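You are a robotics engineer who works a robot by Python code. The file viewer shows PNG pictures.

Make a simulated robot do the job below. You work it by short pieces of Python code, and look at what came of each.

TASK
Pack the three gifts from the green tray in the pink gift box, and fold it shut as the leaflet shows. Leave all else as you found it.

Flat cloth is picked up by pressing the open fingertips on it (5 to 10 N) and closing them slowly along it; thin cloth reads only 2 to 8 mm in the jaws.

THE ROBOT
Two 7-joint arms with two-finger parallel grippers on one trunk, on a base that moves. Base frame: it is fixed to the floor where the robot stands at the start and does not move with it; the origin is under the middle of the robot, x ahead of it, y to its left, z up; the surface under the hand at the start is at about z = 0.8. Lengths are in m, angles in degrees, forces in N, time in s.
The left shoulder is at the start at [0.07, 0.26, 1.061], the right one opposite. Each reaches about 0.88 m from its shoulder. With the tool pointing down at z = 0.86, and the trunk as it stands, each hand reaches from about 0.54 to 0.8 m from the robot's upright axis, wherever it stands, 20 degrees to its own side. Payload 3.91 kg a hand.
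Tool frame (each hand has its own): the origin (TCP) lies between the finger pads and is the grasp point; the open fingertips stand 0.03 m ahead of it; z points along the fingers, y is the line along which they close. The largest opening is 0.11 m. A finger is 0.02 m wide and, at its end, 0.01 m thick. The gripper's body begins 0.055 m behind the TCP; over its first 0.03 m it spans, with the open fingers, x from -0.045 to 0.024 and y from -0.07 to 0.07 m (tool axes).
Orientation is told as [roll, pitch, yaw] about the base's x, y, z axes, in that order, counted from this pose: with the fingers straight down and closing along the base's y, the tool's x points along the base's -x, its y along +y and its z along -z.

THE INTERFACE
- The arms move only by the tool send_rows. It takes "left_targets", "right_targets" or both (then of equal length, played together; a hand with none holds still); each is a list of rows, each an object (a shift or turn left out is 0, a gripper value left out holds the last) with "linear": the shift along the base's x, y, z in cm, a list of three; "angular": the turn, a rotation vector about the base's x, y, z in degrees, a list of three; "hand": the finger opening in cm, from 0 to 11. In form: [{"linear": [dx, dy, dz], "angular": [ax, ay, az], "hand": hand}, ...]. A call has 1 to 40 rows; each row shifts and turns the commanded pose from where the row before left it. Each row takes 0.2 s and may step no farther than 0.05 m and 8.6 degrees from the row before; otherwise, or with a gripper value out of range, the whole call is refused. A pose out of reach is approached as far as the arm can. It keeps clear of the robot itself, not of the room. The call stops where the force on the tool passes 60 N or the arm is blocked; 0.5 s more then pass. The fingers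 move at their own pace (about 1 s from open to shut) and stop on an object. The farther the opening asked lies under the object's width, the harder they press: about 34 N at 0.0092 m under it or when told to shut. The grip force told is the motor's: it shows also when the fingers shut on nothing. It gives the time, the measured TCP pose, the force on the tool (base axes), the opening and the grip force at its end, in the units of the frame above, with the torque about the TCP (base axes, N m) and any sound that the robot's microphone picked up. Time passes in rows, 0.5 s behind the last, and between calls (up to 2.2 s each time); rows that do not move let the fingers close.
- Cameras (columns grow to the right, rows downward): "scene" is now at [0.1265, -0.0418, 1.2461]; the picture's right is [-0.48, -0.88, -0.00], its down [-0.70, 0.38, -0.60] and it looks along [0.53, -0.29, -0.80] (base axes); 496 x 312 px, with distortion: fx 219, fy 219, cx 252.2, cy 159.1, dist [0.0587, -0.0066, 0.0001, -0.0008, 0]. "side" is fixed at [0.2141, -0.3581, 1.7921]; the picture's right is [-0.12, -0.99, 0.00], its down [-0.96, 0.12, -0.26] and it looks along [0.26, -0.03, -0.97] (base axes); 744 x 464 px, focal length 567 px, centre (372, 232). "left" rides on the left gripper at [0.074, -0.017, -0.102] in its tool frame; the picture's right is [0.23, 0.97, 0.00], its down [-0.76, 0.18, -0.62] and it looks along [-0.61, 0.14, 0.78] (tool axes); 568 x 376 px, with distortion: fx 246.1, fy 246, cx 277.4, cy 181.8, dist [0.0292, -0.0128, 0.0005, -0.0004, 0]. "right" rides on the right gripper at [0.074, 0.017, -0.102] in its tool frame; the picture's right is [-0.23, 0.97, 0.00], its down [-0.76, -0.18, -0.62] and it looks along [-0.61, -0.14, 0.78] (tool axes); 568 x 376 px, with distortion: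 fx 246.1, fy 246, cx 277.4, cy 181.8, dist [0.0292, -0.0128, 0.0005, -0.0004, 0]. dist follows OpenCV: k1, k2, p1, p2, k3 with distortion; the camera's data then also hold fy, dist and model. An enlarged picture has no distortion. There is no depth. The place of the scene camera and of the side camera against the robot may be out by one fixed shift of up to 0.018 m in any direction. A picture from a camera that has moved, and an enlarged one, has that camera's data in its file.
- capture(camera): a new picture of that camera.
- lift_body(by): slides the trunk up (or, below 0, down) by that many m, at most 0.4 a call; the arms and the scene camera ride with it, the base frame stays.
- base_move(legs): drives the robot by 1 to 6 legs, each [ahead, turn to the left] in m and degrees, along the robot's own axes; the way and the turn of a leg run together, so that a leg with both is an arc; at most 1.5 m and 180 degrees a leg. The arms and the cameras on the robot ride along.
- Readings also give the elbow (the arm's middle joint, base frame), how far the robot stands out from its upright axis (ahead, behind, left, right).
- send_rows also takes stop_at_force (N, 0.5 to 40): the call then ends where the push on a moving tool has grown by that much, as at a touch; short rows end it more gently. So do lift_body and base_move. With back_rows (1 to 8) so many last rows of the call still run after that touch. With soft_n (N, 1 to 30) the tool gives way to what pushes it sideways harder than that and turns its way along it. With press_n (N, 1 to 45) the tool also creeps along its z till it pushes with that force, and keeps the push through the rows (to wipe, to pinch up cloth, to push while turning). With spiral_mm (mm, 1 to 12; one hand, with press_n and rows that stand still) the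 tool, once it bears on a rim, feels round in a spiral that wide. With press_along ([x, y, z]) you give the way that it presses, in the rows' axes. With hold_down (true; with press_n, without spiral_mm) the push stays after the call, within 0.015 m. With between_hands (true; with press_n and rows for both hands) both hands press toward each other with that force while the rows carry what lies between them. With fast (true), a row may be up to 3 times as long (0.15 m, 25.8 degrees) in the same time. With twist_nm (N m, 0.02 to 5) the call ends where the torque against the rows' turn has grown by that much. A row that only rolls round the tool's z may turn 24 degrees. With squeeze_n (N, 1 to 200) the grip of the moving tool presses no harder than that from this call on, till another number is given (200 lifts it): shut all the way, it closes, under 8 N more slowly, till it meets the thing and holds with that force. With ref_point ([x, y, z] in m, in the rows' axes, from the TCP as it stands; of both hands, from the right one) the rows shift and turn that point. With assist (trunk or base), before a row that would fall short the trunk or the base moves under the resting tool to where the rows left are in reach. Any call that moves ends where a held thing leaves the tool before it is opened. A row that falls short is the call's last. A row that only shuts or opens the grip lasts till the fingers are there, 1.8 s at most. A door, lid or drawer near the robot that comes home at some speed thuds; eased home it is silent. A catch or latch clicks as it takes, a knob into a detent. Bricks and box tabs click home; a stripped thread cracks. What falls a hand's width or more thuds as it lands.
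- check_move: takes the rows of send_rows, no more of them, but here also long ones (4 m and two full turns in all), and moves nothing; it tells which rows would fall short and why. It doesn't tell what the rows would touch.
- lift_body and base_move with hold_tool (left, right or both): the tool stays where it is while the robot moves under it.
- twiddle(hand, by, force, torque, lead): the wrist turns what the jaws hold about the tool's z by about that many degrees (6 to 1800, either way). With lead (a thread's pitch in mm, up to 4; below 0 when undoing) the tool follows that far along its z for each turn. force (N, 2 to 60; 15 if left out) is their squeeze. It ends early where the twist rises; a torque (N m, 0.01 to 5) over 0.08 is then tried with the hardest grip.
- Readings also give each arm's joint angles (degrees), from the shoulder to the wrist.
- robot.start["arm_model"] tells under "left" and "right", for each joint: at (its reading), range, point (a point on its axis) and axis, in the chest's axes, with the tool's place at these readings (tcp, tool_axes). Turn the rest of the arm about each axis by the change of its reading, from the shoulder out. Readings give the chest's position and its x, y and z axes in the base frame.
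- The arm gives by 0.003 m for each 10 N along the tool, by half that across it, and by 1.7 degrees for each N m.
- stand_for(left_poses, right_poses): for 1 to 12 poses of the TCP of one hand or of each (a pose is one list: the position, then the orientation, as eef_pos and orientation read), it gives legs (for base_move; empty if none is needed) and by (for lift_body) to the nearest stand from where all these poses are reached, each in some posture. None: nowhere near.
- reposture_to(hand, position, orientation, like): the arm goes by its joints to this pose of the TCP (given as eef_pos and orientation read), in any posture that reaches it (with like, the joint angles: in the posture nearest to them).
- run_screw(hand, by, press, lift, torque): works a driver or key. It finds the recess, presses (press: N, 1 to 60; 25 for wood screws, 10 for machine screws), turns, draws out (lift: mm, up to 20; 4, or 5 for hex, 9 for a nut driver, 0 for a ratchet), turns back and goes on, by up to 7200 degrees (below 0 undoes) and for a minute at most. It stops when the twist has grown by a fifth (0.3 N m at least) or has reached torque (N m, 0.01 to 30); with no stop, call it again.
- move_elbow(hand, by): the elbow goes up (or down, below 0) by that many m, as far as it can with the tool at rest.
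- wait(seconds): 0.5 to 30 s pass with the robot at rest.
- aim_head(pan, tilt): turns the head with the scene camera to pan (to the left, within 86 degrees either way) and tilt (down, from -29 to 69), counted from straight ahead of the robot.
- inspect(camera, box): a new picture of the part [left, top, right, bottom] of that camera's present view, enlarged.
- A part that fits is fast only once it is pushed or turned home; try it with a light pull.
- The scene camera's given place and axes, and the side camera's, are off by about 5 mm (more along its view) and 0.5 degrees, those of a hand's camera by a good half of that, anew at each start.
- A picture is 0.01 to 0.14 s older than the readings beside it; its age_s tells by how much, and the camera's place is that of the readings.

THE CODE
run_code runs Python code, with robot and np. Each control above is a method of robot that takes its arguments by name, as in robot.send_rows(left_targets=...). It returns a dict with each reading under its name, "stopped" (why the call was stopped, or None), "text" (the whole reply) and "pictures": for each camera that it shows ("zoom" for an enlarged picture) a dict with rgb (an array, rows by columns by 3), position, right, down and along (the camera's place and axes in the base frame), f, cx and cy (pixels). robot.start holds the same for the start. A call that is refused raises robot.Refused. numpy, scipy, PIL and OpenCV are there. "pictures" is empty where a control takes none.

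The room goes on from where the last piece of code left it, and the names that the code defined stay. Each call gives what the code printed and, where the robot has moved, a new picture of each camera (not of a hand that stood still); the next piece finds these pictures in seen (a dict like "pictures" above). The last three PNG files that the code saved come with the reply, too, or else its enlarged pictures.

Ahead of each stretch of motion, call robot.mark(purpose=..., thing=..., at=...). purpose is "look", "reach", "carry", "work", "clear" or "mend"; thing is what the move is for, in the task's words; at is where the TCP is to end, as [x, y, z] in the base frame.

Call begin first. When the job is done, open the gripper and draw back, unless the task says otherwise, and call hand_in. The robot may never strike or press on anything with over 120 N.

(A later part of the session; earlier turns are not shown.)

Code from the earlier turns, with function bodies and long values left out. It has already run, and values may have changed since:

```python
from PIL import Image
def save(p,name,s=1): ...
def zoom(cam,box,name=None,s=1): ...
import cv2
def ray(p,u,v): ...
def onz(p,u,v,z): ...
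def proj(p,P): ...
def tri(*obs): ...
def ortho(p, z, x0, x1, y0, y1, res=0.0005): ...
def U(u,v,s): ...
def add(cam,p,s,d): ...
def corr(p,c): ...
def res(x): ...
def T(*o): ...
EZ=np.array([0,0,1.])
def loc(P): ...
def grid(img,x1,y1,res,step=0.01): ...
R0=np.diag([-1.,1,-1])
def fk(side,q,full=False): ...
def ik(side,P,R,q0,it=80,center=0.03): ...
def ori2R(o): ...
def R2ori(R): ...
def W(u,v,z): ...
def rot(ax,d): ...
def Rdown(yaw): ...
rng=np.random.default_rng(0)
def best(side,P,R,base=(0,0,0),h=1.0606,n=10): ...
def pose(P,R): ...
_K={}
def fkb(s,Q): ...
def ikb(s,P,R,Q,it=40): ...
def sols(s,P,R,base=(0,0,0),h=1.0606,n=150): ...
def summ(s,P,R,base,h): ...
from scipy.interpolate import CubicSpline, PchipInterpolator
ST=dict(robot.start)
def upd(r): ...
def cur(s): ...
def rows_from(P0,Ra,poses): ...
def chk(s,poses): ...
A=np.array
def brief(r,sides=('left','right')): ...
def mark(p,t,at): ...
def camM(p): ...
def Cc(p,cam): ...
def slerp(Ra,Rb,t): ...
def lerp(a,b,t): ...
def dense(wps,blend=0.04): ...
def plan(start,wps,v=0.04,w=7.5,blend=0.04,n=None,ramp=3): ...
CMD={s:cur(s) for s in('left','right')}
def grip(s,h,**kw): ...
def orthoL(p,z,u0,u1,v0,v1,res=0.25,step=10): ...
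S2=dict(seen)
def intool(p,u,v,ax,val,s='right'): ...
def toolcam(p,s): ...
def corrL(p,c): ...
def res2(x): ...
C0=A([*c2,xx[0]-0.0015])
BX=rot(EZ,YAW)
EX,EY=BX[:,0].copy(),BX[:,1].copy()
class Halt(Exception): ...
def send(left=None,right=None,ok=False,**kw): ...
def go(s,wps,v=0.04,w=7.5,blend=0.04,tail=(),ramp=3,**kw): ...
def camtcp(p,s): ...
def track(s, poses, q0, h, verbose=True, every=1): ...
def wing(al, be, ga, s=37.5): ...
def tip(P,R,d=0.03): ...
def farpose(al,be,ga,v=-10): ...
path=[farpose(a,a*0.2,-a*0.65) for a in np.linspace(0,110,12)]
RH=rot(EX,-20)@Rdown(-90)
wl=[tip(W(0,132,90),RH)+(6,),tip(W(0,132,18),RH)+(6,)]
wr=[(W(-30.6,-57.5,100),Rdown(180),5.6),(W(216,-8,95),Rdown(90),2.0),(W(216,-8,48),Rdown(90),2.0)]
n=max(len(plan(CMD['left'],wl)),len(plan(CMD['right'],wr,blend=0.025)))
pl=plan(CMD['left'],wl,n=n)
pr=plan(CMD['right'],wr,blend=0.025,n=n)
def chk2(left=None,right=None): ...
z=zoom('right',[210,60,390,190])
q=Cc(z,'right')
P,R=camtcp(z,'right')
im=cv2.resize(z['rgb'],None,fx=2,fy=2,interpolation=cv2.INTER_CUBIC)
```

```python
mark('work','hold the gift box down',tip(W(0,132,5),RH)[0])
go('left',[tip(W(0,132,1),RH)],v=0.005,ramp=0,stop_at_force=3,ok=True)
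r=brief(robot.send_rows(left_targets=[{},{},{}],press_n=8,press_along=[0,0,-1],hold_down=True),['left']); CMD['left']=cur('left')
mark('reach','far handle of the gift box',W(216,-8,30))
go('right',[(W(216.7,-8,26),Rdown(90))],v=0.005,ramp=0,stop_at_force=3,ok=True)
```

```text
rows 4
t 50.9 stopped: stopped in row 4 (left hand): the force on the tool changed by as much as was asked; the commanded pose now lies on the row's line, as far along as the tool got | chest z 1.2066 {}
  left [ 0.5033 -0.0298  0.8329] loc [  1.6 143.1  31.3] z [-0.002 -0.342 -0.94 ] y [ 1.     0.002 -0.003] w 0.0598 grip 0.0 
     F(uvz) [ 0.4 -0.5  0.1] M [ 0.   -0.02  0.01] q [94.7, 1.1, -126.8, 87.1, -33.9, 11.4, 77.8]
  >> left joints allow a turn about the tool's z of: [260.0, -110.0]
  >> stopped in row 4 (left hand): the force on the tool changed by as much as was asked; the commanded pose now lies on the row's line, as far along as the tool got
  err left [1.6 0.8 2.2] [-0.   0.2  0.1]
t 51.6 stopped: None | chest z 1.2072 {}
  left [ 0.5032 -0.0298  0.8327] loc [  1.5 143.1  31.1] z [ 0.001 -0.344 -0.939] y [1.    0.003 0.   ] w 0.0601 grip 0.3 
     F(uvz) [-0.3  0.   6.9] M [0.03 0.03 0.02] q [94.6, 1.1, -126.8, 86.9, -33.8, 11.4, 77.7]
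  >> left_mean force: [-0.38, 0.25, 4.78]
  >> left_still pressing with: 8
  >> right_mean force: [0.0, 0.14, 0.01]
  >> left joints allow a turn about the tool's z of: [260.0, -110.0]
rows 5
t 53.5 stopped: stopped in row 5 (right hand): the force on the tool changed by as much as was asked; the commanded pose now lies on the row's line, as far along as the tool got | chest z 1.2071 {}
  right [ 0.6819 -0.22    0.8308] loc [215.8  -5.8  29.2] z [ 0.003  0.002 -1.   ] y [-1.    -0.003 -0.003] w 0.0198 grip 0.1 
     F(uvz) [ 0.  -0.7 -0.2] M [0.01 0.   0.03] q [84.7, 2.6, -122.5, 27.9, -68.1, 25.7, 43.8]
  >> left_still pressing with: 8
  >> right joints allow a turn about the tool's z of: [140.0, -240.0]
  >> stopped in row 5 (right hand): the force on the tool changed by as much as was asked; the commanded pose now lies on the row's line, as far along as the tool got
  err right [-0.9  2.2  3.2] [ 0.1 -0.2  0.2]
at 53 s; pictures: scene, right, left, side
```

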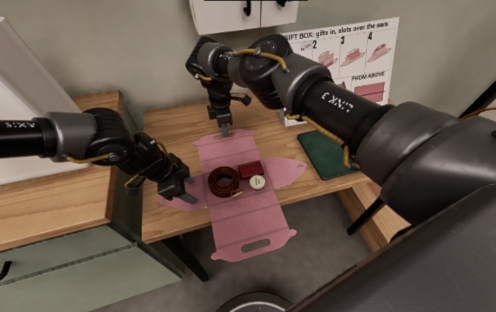

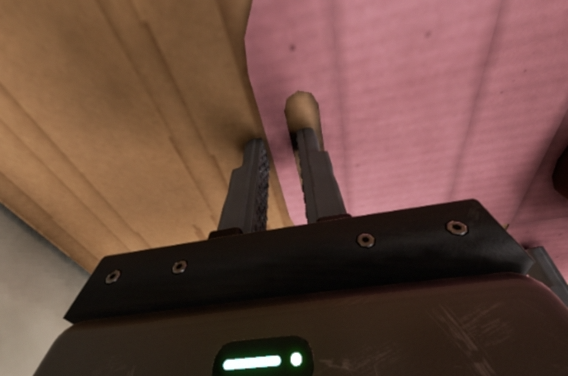

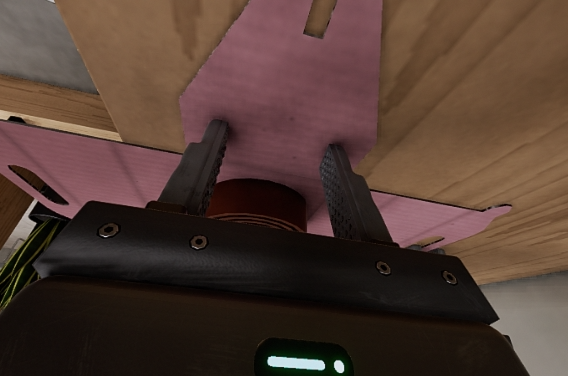

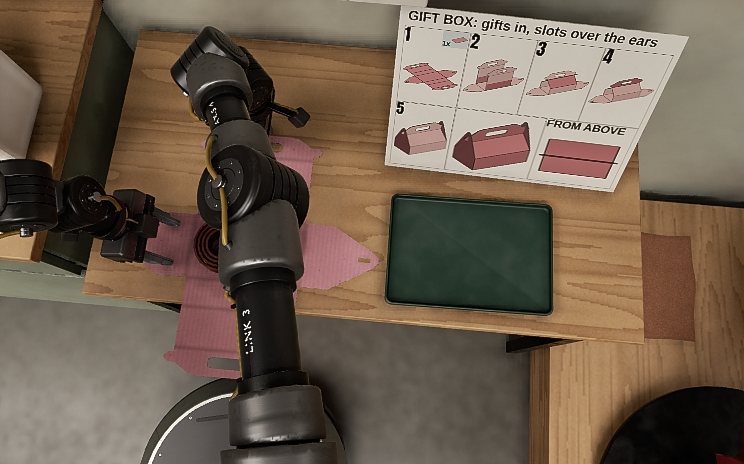

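```python
r=brief(robot.send_rows(right_targets=[{},{},{},{'hand':0}],press_n=4,squeeze_n=28)); CMD['right']=cur('right')
z=zoom('right',[220,90,360,190],'a.png',2); print(loc(camtcp(z,'right')[0]))
```

```text
t 55.5 stopped: None | chest z 1.2071 {}
  left [ 0.5032 -0.0297  0.8326] loc [  1.5 143.2  31. ] z [ 0.001 -0.344 -0.939] y [1.    0.002 0.   ] w 0.0601 grip 0.1 
     F(uvz) [-0.8  0.2  7.8] M [-0.01  0.04 -0.03] q [94.6, 1.1, -126.8, 86.9, -33.8, 11.4, 77.6]
  right [ 0.6823 -0.2205  0.8308] loc [216.3  -6.2  29.2] z [ 0.007 -0.002 -1.   ] y [-1.    -0.002 -0.007] w 0.0125 grip 24.9 
     F(uvz) [1.3 0.9 4.4] M [ 0.01  0.06 -0.04] q [84.6, 2.8, -122.1, 28.2, -68.1, 25.0, 43.9]
  >> left_mean force: [-0.53, 0.7, 8.61]
  >> left_still pressing with: 8
  >> right_mean force: [0.11, 0.32, 3.31]
  >> right joints allow a turn about the tool's z of: [140.0, -240.0]
[215.1  -7.4  28.9]
at 56 s; pictures: scene, right, side, a.png
```

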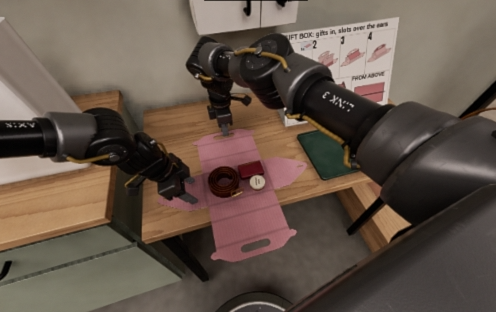

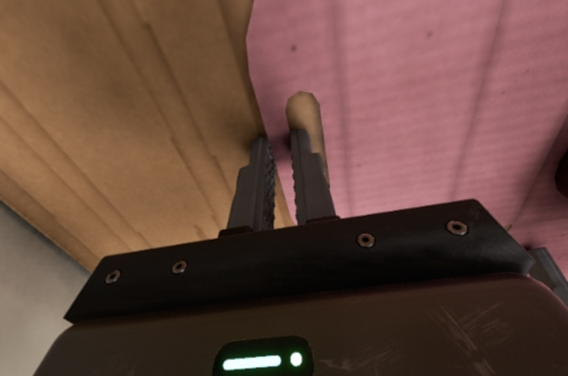

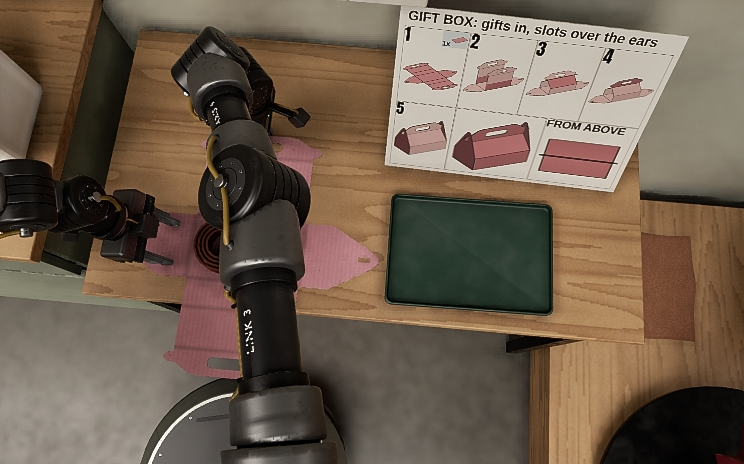

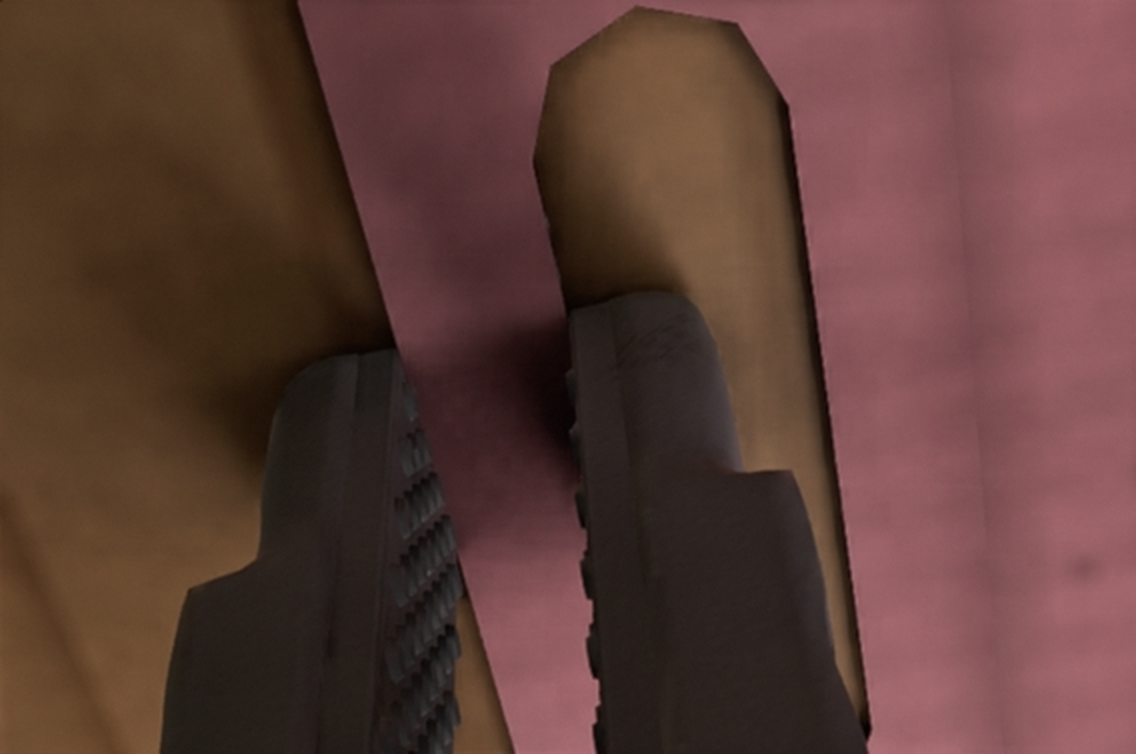

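```python
def farpose(al,be,ga,v=-7):
    u,z,ph=wing(al,be,ga); R=rot(EY,-ph)@Rdown(90); return tip(W(u-0.3,v,z-0.8),R,0.0288)
print(loc(farpose(0,0,0)[0]))
key=A([[0,0,0],[10,10,0],[25,20,-12],[50,23,-30],[70,24,-49],[90,26,-72]])
f=PchipInterpolator(key[:,0],key)
n=20; i=np.arange(n); pr_=np.minimum(1,np.minimum(i+1,n-i)/3.5)*np.interp(i,[0,6,12],[0.6,0.7,1]); al=np.cumsum(pr_)/pr_.sum()*90
path=[farpose(*f(a)) for a in al]
CMD['right']=(W(215.8,-7,27.9),Rdown(90))
o=track('right',path,ST['right_joint angles'],1.207,every=3)
if chk2(right=path):
    mark('work','fold up the far wall of the gift box',path[-1][0])
    send(right=path)
```

```text
[215.8  -7.   28.8]
0 [214.6  -7.   33.8] e0.0000 m17 [  86.    7. -118.   38.  -67.   18.   48.] elb [  -2. -112.  367.] wr [186.   9. 297.]
3 [197.6  -7.   74.5] e0.0000 m25 [  94.   20. -118.   78.  -59.  -11.   71.] elb [   4. -196.  419.] wr [115. -12. 328.]
6 [172.3  -7.  111.4] e0.0000 m25 [ 100.   22. -121.   96.  -59.  -25.   85.] elb [   0. -210.  454.] wr [ 62. -10. 349.]
9 [144.2  -7.  137.4] e0.0000 m21 [ 105.   20. -125.  107.  -62.  -33.   97.] elb [  -4. -201.  484.] wr [ 17.  -2. 363.]
12 [107.5  -7.  156.9] e0.0000 m16 [ 110.   14. -130.  118.  -67.  -39.  115.] elb [ -11. -168.  514.] wr [-35.  14. 368.]
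15 [ 68.7  -7.  164.7] e0.0000 m12 [ 113.    8. -134.  126.  -71.  -40.  131.] elb [ -21. -125.  536.] wr [-82.  26. 368.]
18 [ 37.3  -7.  161.2] e0.0000 m10 [ 115.    2. -137.  132.  -74.  -40.  142.] elb [-30. -90. 542.] wr [-115.   32.  361.]
19 [ 33.7  -7.  160.2] e0.0000 m10 [ 114.    1. -137.  133.  -74.  -40.  143.] elb [-31. -86. 542.] wr [-119.   33.  360.]
every row is in reach
t 57.4 stopped: stopped in row 8 (right hand): the held thing left the tool; the commanded pose is now the measured one | chest z 1.207 {}
  right [ 0.6339 -0.2116  0.9169] loc [167.1  -7.6 115.3] z [ 0.55   0.004 -0.835] y [-0.835 -0.003 -0.55 ] w 0.0002 grip 12.4 
     F(uvz) [ 0.3  1.1 -1. ] M [-0.01 -0.01 -0.02] q [92.7, 25.5, -106.4, 96.3, -69.5, -32.4, 81.0]
  >> left_still pressing with: 8
  >> right joints allow a turn about the tool's z of: [90.0, -270.0]
  >> stopped in row 8 (right hand): the held thing left the tool; the commanded pose is now the measured one
  err right [133.4  -0.6 -44.8] [ 0.1 10.6  0.3]
Traceback (most recent call last):
  File "code37", line 13, in <module>
    send(right=path)
    ~~~~^^^^^^^^^^^^
  File "code26", line 19, in send
    if r['stopped'] and not ok: raise Halt(r['stopped'])
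                                ^^^^^^^^^^^^^^^^^^^^^^^^
Halt: stopped in row 8 (right hand): the held thing left the tool; the commanded pose is now the measured one
at 57 s; pictures: scene, right, side
```

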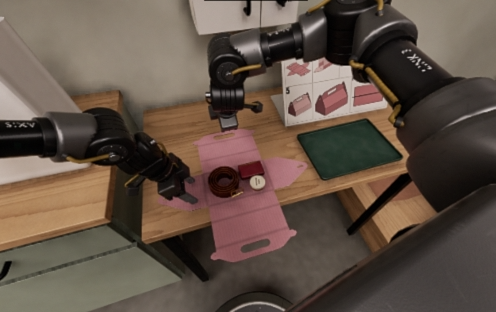

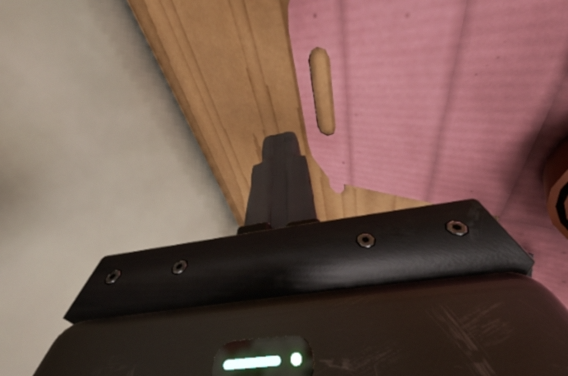

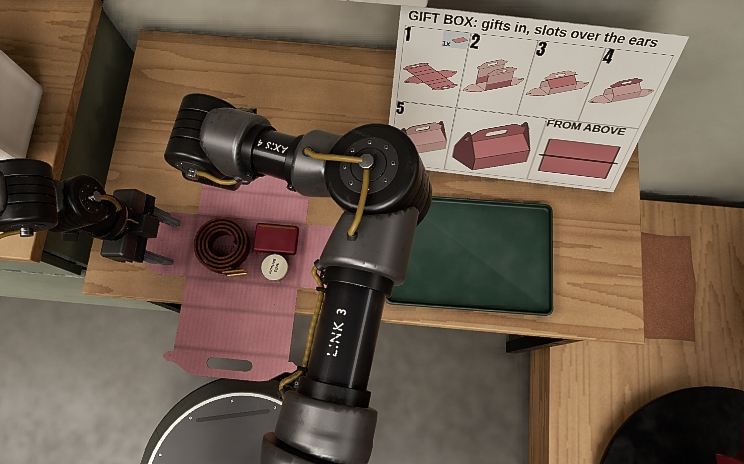

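```python
S7=dict(seen)
HOUT=[(0,99),(7.7,99),(7.7,106.5),(14,114.7),(19,114.7),(25.5,106.5),(25.5,94.6),(41.5,69),(44.3,54.3)]
def boxlines(st):
    # st: du,dv,dz,yaw, far(al,be,ga), near(al,be,ga), gL,gR
    L=[]; t=1.0
    for sg,(al,be,ga) in((1,st['far']),(-1,st['near'])):
        a=np.radians([al,al+be,al+be+ga]); d=np.c_[sg*np.cos(a),np.zeros(3),np.sin(a)]
        p0=A([sg*58,0,t]); p1=p0+50*d[0]; p2=p1+70.6*d[1]; V=A([0,1.,0])
        L+=[[p0+99*V,p1+99*V,p2+99*V,p2-99*V,p1-99*V,p0-99*V,p0+99*V],[p1+99*V,p1-99*V]]
        L+=[[p2+s*d[2]+v*V for s,v in HOUT]+[p2+s*d[2]-v*V for s,v in HOUT[::-1]]]
        L+=[[p2+s*d[2]+v*V for s,v in((11.6,30),(14.4,36.7),(21.1,39.5),(27.9,36.7),(30.7,30),(30.7,-30),(27.9,-36.7),(21.1,-39.5),(14.4,-36.7),(11.6,-30),(11.6,30))]]
    for sg,g in((1,st['gL']),(-1,st['gR'])):
        d=A([0,sg*np.cos(np.radians(g)),np.sin(np.radians(g))]); p0=A([0,sg*99.5,t]); Uu=A([1.,0,0])
        L+=[[p0+s*d+u*Uu for s,u in((0,58),(51.2,58),(127,13.5),(136.5,5),(136.5,-5),(127,-13.5),(51.2,-58),(0,-58))]]
        L+=[[p0+s*d+u*Uu for s,u in((100.3,4.1),(122.3,4.1),(122.3,-4.1),(100.3,-4.1),(100.3,4.1))]]
    Rz=rot(EZ,st['yaw'])@rot([1,0,0],st.get('roll',0))@rot([0,1,0],st.get('pitch',0))
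    return [C0+(BX@(Rz@A(l).T+A(st['d'])[:,None])).T/1000 for l in L]
BS=dict(d=[0,0,0],yaw=0,far=(0,0,0),near=(0,0,0),gL=0,gR=0)
def overlay(p,cam,name,s=2,st=None):
    q=Cc(p,cam); im=cv2.resize(np.ascontiguousarray(p['rgb']),None,fx=s,fy=s,interpolation=cv2.INTER_CUBIC)
    for l in boxlines(st or BS):
        l=np.vstack([np.linspace(a,b,8) for a,b in zip(l,l[1:])]); d=l-q['position']; c=d@q['along']/np.linalg.norm(d,axis=1)
        uv=(proj(q,l)+0.5)*s-0.5
        for i in range(len(l)-1):
            if min(c[i],c[i+1])>0.5: cv2.line(im,tuple(np.int32(uv[i]*16)),tuple(np.int32(uv[i+1]*16)),(0,255,0),1,cv2.LINE_AA,4)
    Image.fromarray(im).save(name)
z1=zoom('right',[240,0,560,220]); overlay(z1,'right','a.png')
z2=zoom('scene',[180,110,310,215]); overlay(z2,'scene','b.png')
```

```text
at 57 s; pictures: a.png, b.png
```

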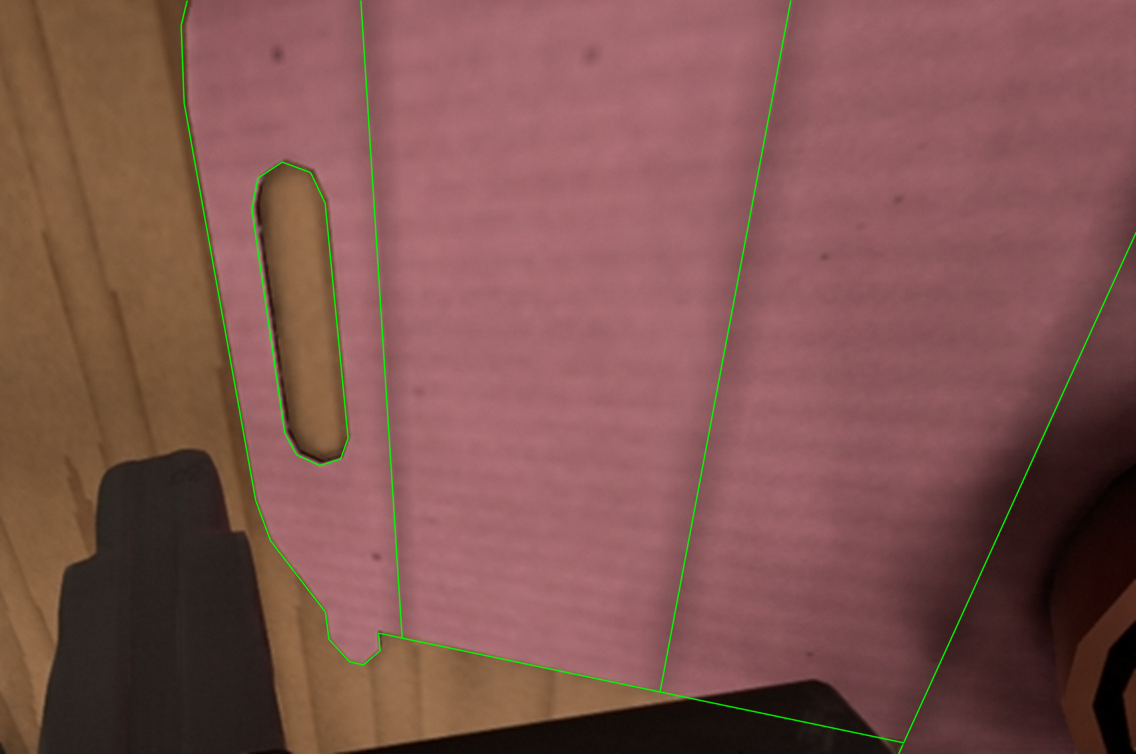

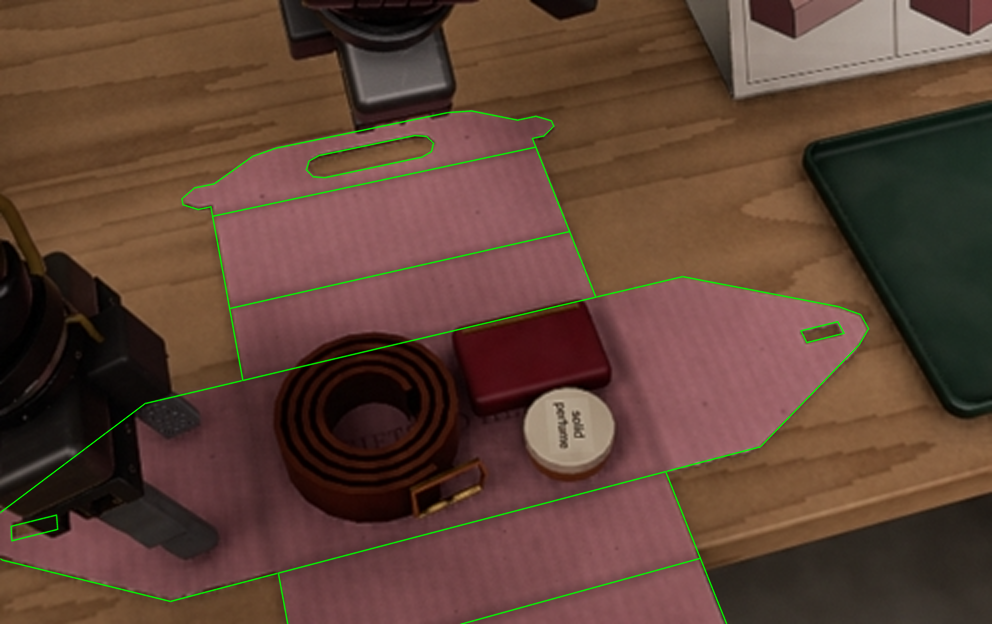

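```python
CMD['right']=cur('right')
mark('mend','far handle of the gift box',W(216,-7,29))
go('right',[(W(212,-7,70),Rdown(90),2.0),(W(216.3,-7,36),Rdown(90),2.0)],v=0.02,w=5,blend=0.02,squeeze_n=200)
def landing():
    z=zoom('right',[210,60,390,190]); q=Cc(z,'right'); P,R=camtcp(z,'right'); print(loc(P))
    im=cv2.resize(z['rgb'],None,fx=2,fy=2,interpolation=cv2.INTER_CUBIC)
    for sg in(1,-1):
        pts=[P+R@A([x,sg*y,30])/1000 for x,y in((-10,10),(10,10),(10,21.5),(-10,21.5))]
        pts=[A([p[0],p[1],0.8025]) for p in pts]
        cv2.polylines(im,[np.int32(proj(q,pts)*2+0.5)],True,(0,255,0),1)
    Image.fromarray(im).save('a.png')
landing()
```

```text
rows 11
t 60.1 stopped: None | chest z 1.2069 {}
  right [ 0.6828 -0.2202  0.8376] loc [216.7  -5.8  36. ] z [ 0.002 -0.003 -1.   ] y [-1.    -0.002 -0.002] w 0.0201 grip 0.2 
     F(uvz) [-0.3  0.3 -0.2] M [-0.01 -0.02  0.01] q [85.4, 2.4, -122.7, 28.0, -68.9, 25.9, 43.9]
  >> left_still pressing with: 8
  >> right joints allow a turn about the tool's z of: [140.0, -240.0]
  err right [0.4 1.2 0. ] [-0.2 -0.1  0.1]
[215.7  -5.2  35.2]
at 60 s; pictures: scene, right, side, a.png
```

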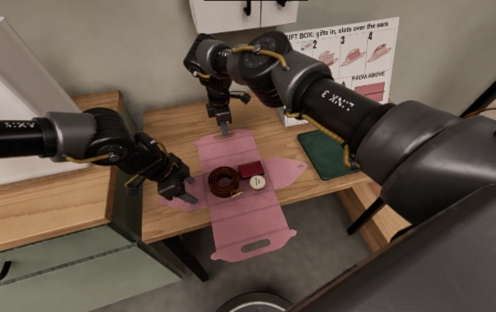

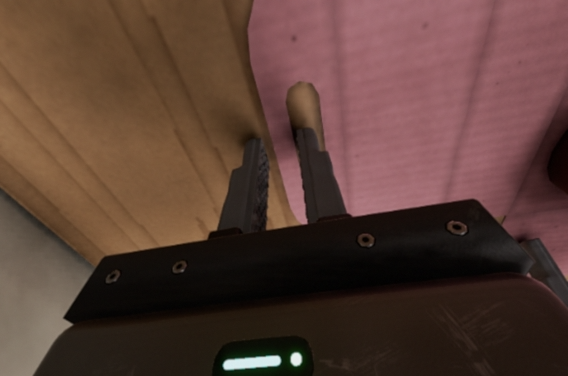

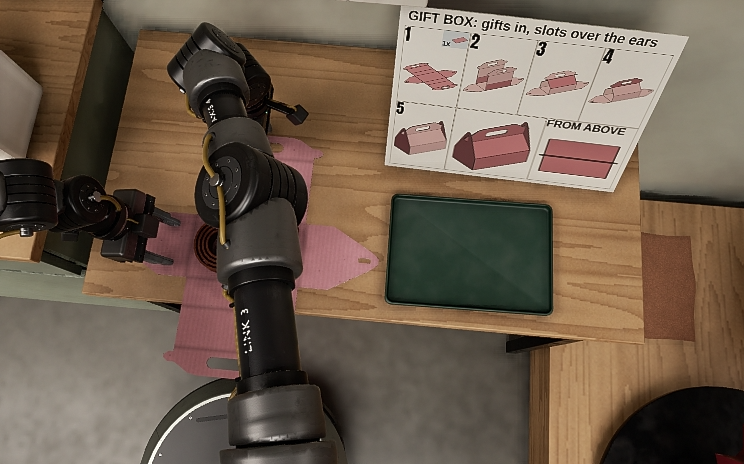

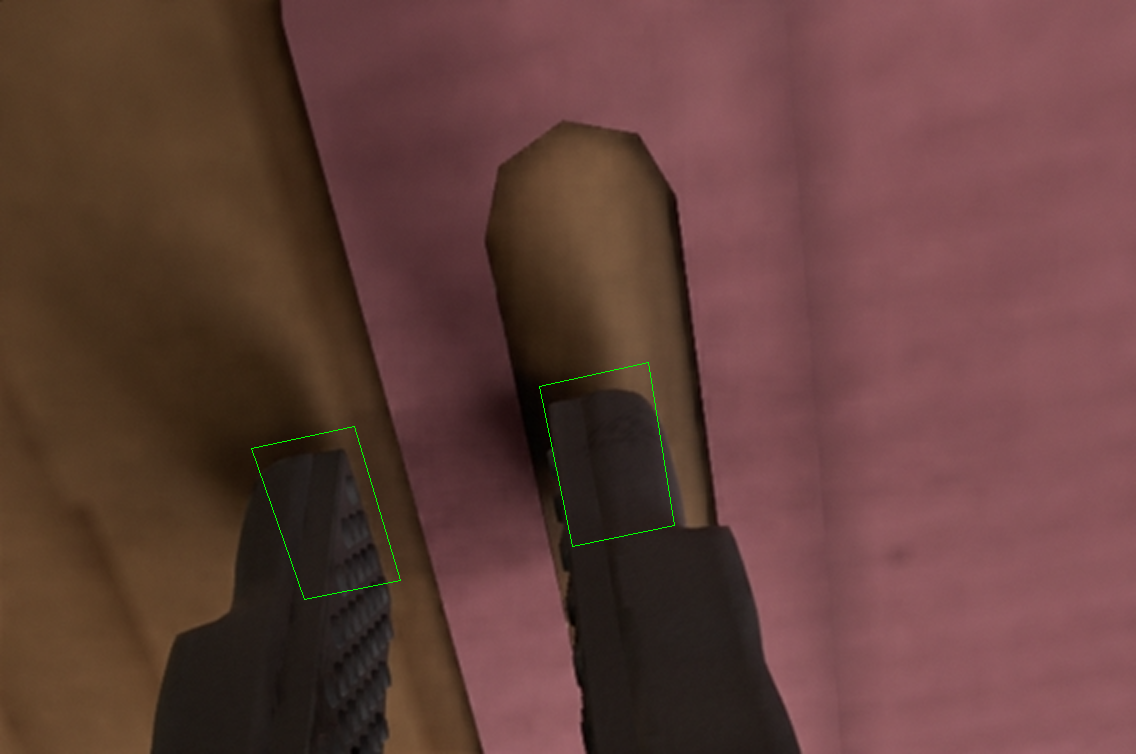

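```python
go('right',[(W(215.2,-7,26),Rdown(90))],v=0.004,ramp=0,stop_at_force=3,ok=True)
r=brief(robot.send_rows(left_targets=[{},{},{}],press_n=2,press_along=[0,0,-1],hold_down=True),['left'])
r=brief(robot.send_rows(right_targets=[{},{},{},{'hand':0}],press_n=7),['right'])
z=zoom('right',[220,90,360,190],'b.png',2); print(loc(camtcp(z,'right')[0]))
def farpose(al,be,ga,v=-6):
    u,z,ph=wing(al,be,ga); R=rot(EY,-ph)@Rdown(90); return tip(W(u-0.5,v,z-0.8),R,0.0288)
CMD['right']=(W(215.6,-6,27.2),Rdown(90))
path=[farpose(a,0.68*a,0.24*a) for a in (0,0.4,1,1.8,2.8,4,5,6,6.6,7)]
mark('work','fold up the far wall of the gift box',path[-1][0])
send(right=path+[path[-1]]*3)
z=zoom('right',[220,90,360,190],'a.png',2); print(loc(camtcp(z,'right')[0]))
```

```text
rows 3
t 61.5 stopped: stopped in row 3 (right hand): the force on the tool changed by as much as was asked; the commanded pose now lies on the row's line, as far along as the tool got | chest z 1.2068 {}
  right [ 0.6814 -0.2213  0.83  ] loc [215.6  -7.2  28.4] z [ 0.003 -0.003 -1.   ] y [-1.    -0.    -0.003] w 0.0201 grip 0.1 
     F(uvz) [ 0.4 -0.1 -0.3] M [0.   0.   0.02] q [84.7, 2.2, -123.1, 27.3, -68.2, 26.0, 43.9]
  >> left_still pressing with: 8
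  >> right joints allow a turn about the tool's z of: [130.0, -240.0]
  >> stopped in row 3 (right hand): the force on the tool changed by as much as was asked; the commanded pose now lies on the row's line, as far along as the tool got
  err right [ 0.4 -0.2  2.4] [-0.2 -0.2  0. ]
t 62.2 stopped: None | chest z 1.2046 {}
  left [ 0.5034 -0.0301  0.8328] loc [  1.7 142.8  31.2] z [ 0.001 -0.344 -0.939] y [1.    0.002 0.   ] w 0.0602 grip 0.1 
     F(uvz) [ 1.1 -0.3  3.6] M [-0.02 -0.06 -0.04] q [94.6, 1.2, -126.4, 87.1, -34.2, 11.2, 77.5]
  >> left_mean force: [1.04, -0.44, 4.7]
  >> left_still pressing with: 2
  >> right_mean force: [-0.4, 0.01, 0.09]
  >> left joints allow a turn about the tool's z of: [260.0, -110.0]
t 63.6 stopped: None | chest z 1.206 {}
  right [ 0.6814 -0.2213  0.8298] loc [215.6  -7.2  28.2] z [ 0.002 -0.002 -1.   ] y [-1.    -0.    -0.002] w 0.0117 grip 34.1 
     F(uvz) [-2.7  1.   5.5] M [0.05 0.08 0.  ] q [84.5, 2.0, -123.5, 26.8, -68.1, 26.7, 43.7]
  >> left_mean force: [0.59, -0.57, 2.53]
  >> left_still pressing with: 2
  >> right_mean force: [-0.91, 0.27, 5.93]
  >> right joints allow a turn about the tool's z of: [130.0, -240.0]
[215.1  -5.5  29.2]
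t 66.7 stopped: None | chest z 1.2054 {}
  right [ 0.6733 -0.2183  0.8562] loc [207.1  -5.9  54.6] z [ 0.232 -0.004 -0.973] y [-0.973  0.001 -0.232] w 0.0117 grip 34.5 
     F(uvz) [2.5 0.5 0.5] M [-0.14 -0.04  0.03] q [88.4, 17.4, -108.8, 63.7, -65.3, -4.6, 59.9]
  >> left_mean force: [-0.29, -0.01, 1.97]
  >> left_still pressing with: 2
  >> right_mean force: [1.23, -0.36, -0.22]
  >> right joints allow a turn about the tool's z of: [130.0, -250.0]
  err right [ 1.   0.1 -2.5] [-0.2  0.  -0.1]
[206.   -5.6  55.5]
at 67 s; pictures: scene, right, side, b.png, a.png
```

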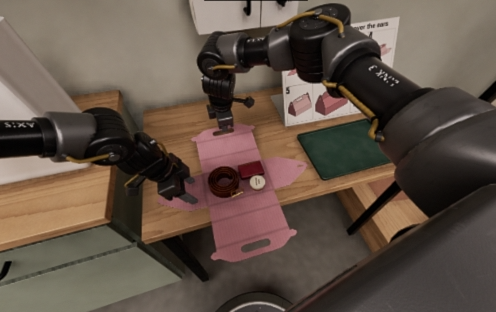

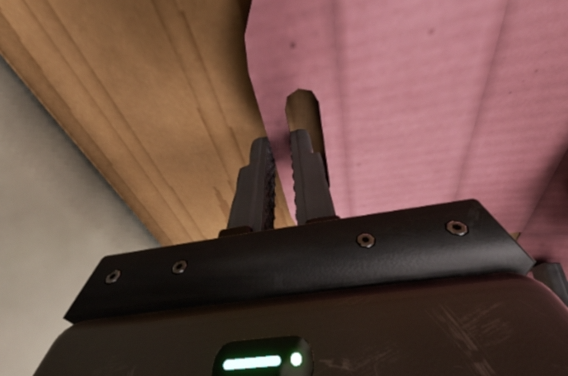

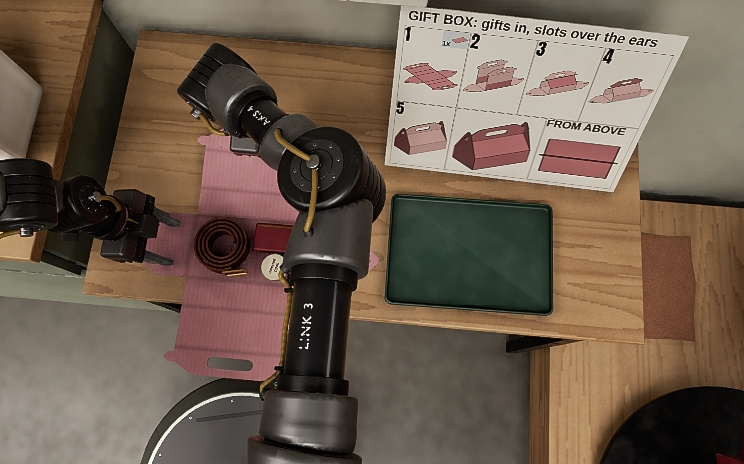

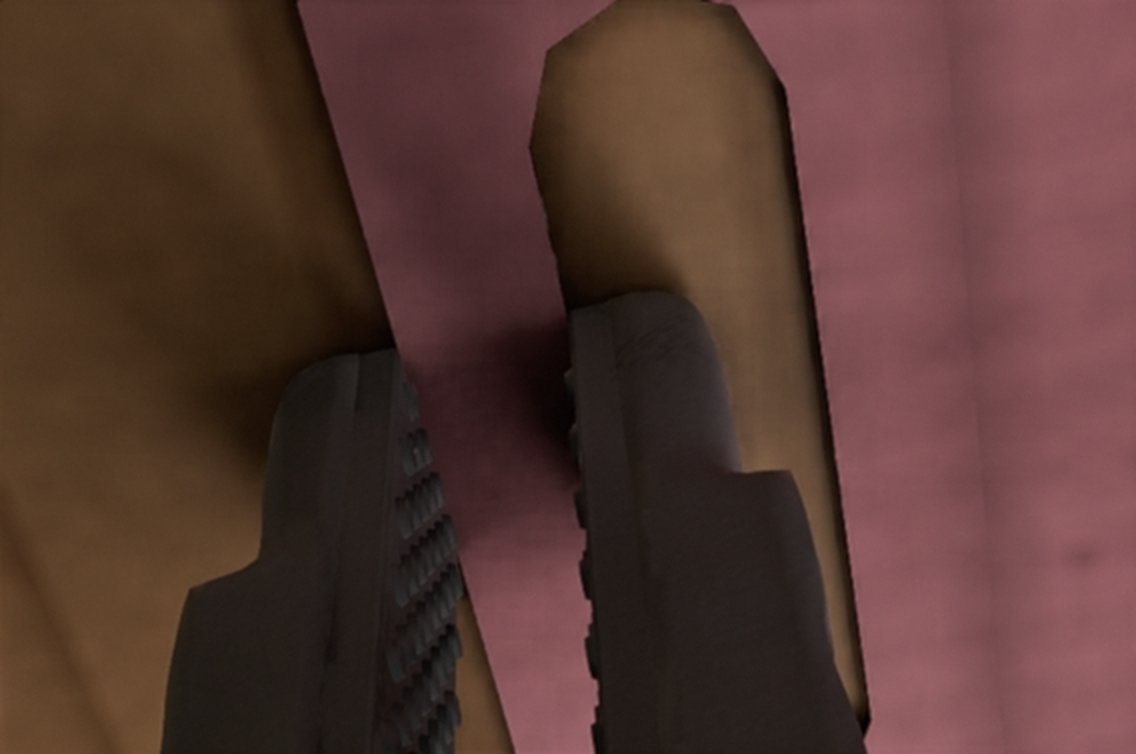

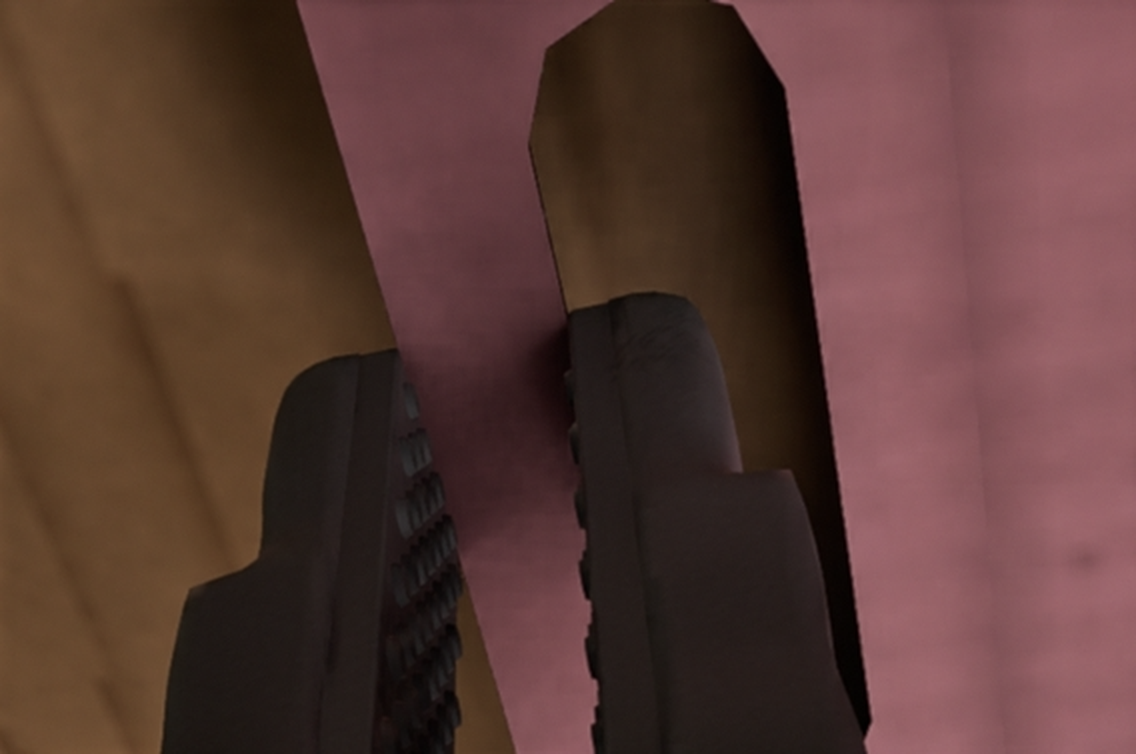

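```python
BS['far']=(6.5,5,2)
z2=zoom('scene',[180,110,310,215]); overlay(z2,'scene','b.png')
CMD['right']=(CMD['right'][0]+BX@A([0.4,0,-1.5])/1000,CMD['right'][1])
key=A([[6.6,4.8,1.9],[14,9.5,3],[22,13,2],[32,15,0]]); f=PchipInterpolator(key[:,0],key)
def ease(n,r=2.5): i=np.arange(n); p=np.minimum(1,np.minimum(i+1,n-i)/r); return np.cumsum(p)/p.sum()
path=[farpose(*f(6.6+a*25.4)) for a in ease(14)]
mark('work','fold up the far wall of the gift box',path[-1][0])
send(right=path+[path[-1]]*4)
z=zoom('right',[220,90,360,190],'a.png',2); print(loc(camtcp(z,'right')[0]),loc(path[-1][0]))
BS['far']=(32,15,0); overlay(robot.capture(camera='left')['pictures']['left'],'left','c.png')
```

```text
t 70.4 stopped: None | chest z 1.2049 {}
  right [ 0.6203 -0.2072  0.9264] loc [152.9  -6.1 124.8] z [ 0.727 -0.004 -0.687] y [-0.687  0.004 -0.727] w 0.0117 grip 34.0 
     F(uvz) [-0.5  0.2 -2. ] M [-0.02  0.03 -0.04] q [95.4, 22.6, -114.8, 106.0, -71.6, -47.9, 96.6]
  >> left_mean force: [-0.22, -0.67, 1.85]
  >> left_still pressing with: 2
  >> right_mean force: [-0.31, 0.63, -1.25]
  >> right joints allow a turn about the tool's z of: [80.0, -280.0]
  err right [ 0.3 -0.1 -0.3] [ 0.   0.4 -0.3]
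[151.9  -6.8 125. ] [152.6  -6.  125.1]
at 70 s; pictures: scene, right, side, b.png, a.png, c.png
```

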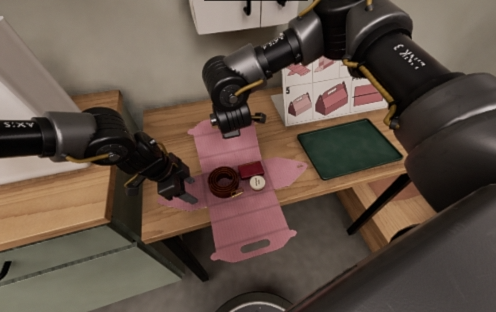

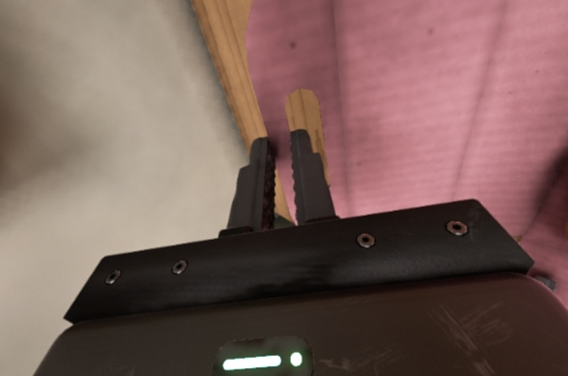

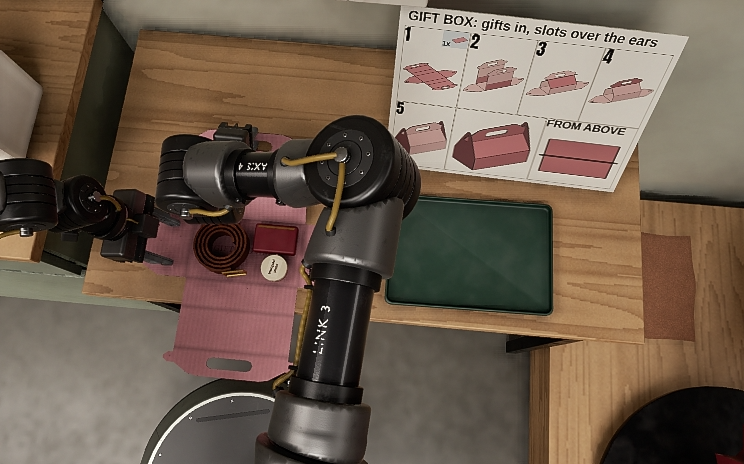

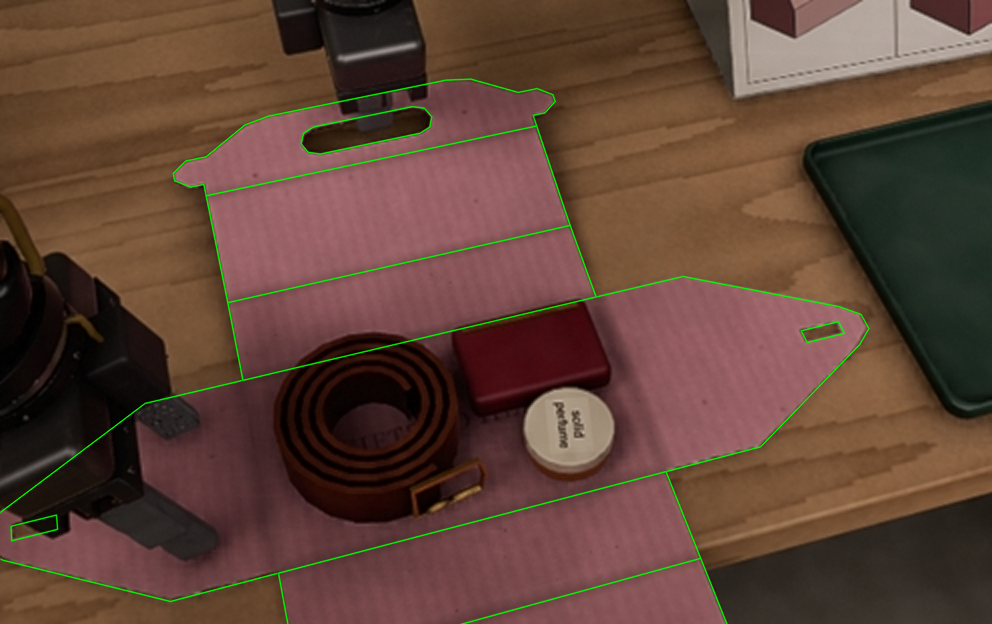

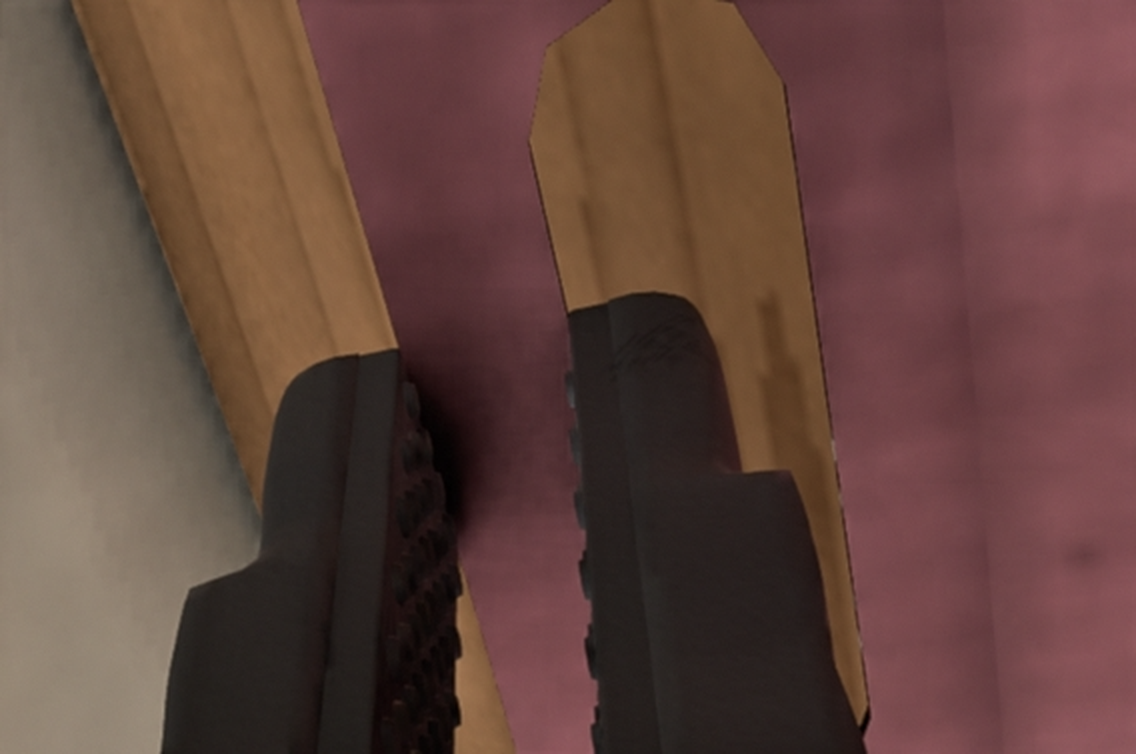

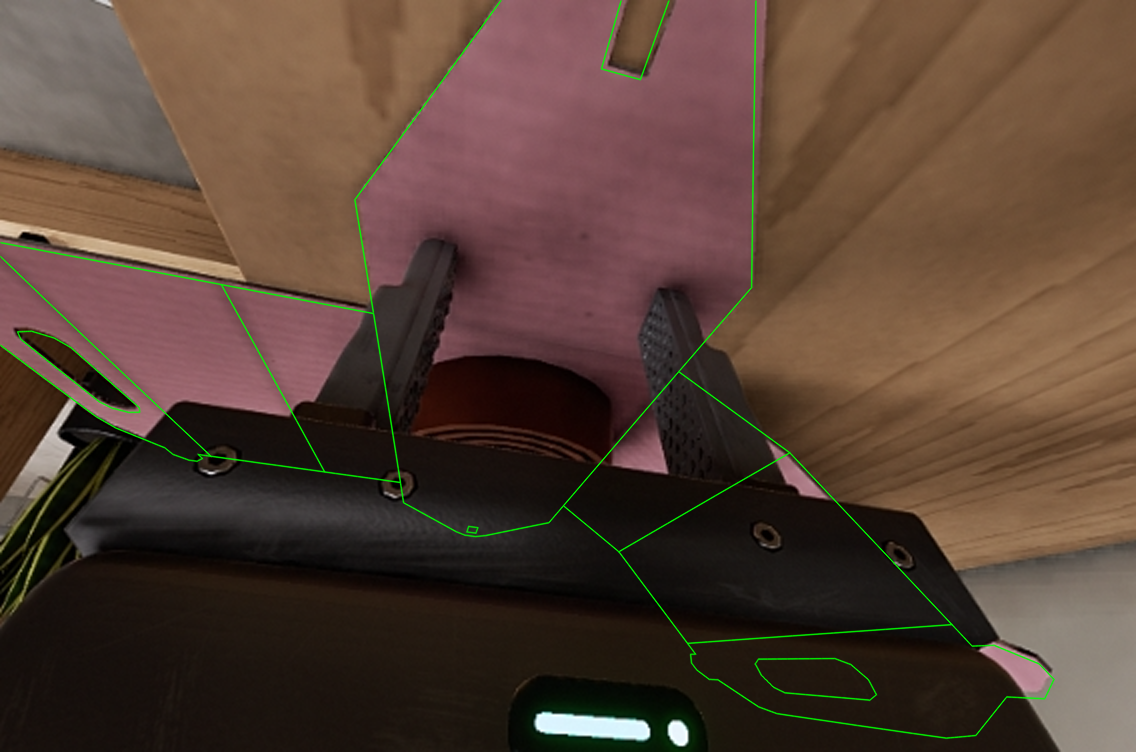

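```python
overlay(zoom('side',[100,190,400,390]),'side','a.png',1.6)
overlay(zoom('scene',[180,110,310,215]),'scene','b.png')
key=A([[32,15,0],[50,19,-4],[70,24,-26],[90,28,-56]]); f=PchipInterpolator(key[:,0],key)
path=[farpose(*f(32+a*58)) for a in ease(22)]
o=track('right',path,ST['right_joint angles'],1.205,every=2); chk2(right=path)
```

```text
0 [149.7  -6.  127.2] e0.0000 m15 [  99.   20. -122.  108.  -68.  -48.  101.] elb [   2. -199.  446.] wr [  6.   5. 330.]
2 [136.4  -6.  135.7] e0.0000 m12 [ 103.   13. -131.  112.  -71.  -52.  117.] elb [  -1. -157.  469.] wr [-23.  22. 320.]
4 [121.3  -6.  143.6] e0.0000 m5 [ 106.    3. -141.  116.  -79.  -55.  138.] elb [-11. -95. 483.] wr [-60.  42. 299.]
6 [105.7  -6.  150. ] e0.0461 m0 [ 106.   -9. -147.  120.  -84.  -54.  163.] elb [-35. -21. 481.] wr [-107.   68.  277.]
8 [ 90.8  -6.  155. ] e0.1238 m0 [ 106.  -21. -147.  125.  -84.  -51.  172.] elb [-72.  45. 477.] wr [-171.   93.  270.]
10 [ 77.3  -6.  159.1] e0.1366 m0 [ 107.  -23. -147.  129.  -84.  -50.  172.] elb [-81.  58. 477.] wr [-190.   88.  272.]
12 [ 64.5  -6.  162. ] e0.1311 m0 [ 107.  -23. -147.  132.  -84.  -50.  172.] elb [-82.  57. 481.] wr [-196.   80.  277.]
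14 [ 51.7  -6.  163.3] e0.1282 m0 [ 108.  -23. -147.  134.  -84.  -49.  172.] elb [-82.  57. 483.] wr [-201.   72.  282.]
16 [ 39.4  -6.  163.3] e0.1238 m0 [ 108.  -23. -147.  137.  -84.  -49.  172.] elb [-83.  57. 485.] wr [-206.   65.  286.]
18 [ 28.   -6.  161.9] e0.1154 m0 [ 109.  -23. -147.  139.  -84.  -48.  172.] elb [-84.  57. 488.] wr [-209.   60.  290.]
20 [ 18.5  -6.  159.6] e0.1042 m0 [ 109.  -23. -147.  140.  -84.  -48.  172.] elb [-84.  57. 490.] wr [-211.   56.  293.]
21 [ 16.5  -6.  158.9] e0.1012 m0 [ 109.  -23. -147.  140.  -84.  -48.  172.] elb [-84.  57. 490.] wr [-211.   56.  294.]
right hand would fall short: row 7, 8, 9, 10, 11, 13, 15 (row 7: joint 3, 5 at its end (1 is at the shoulder); short by 0.007 m and 2.0 degrees; the last pose is in reach with the trunk moved by 0.05 m; with assist the robot looks for a place from which the rows are in reach)
at 70 s; pictures: scene, side, a.png, b.png
```

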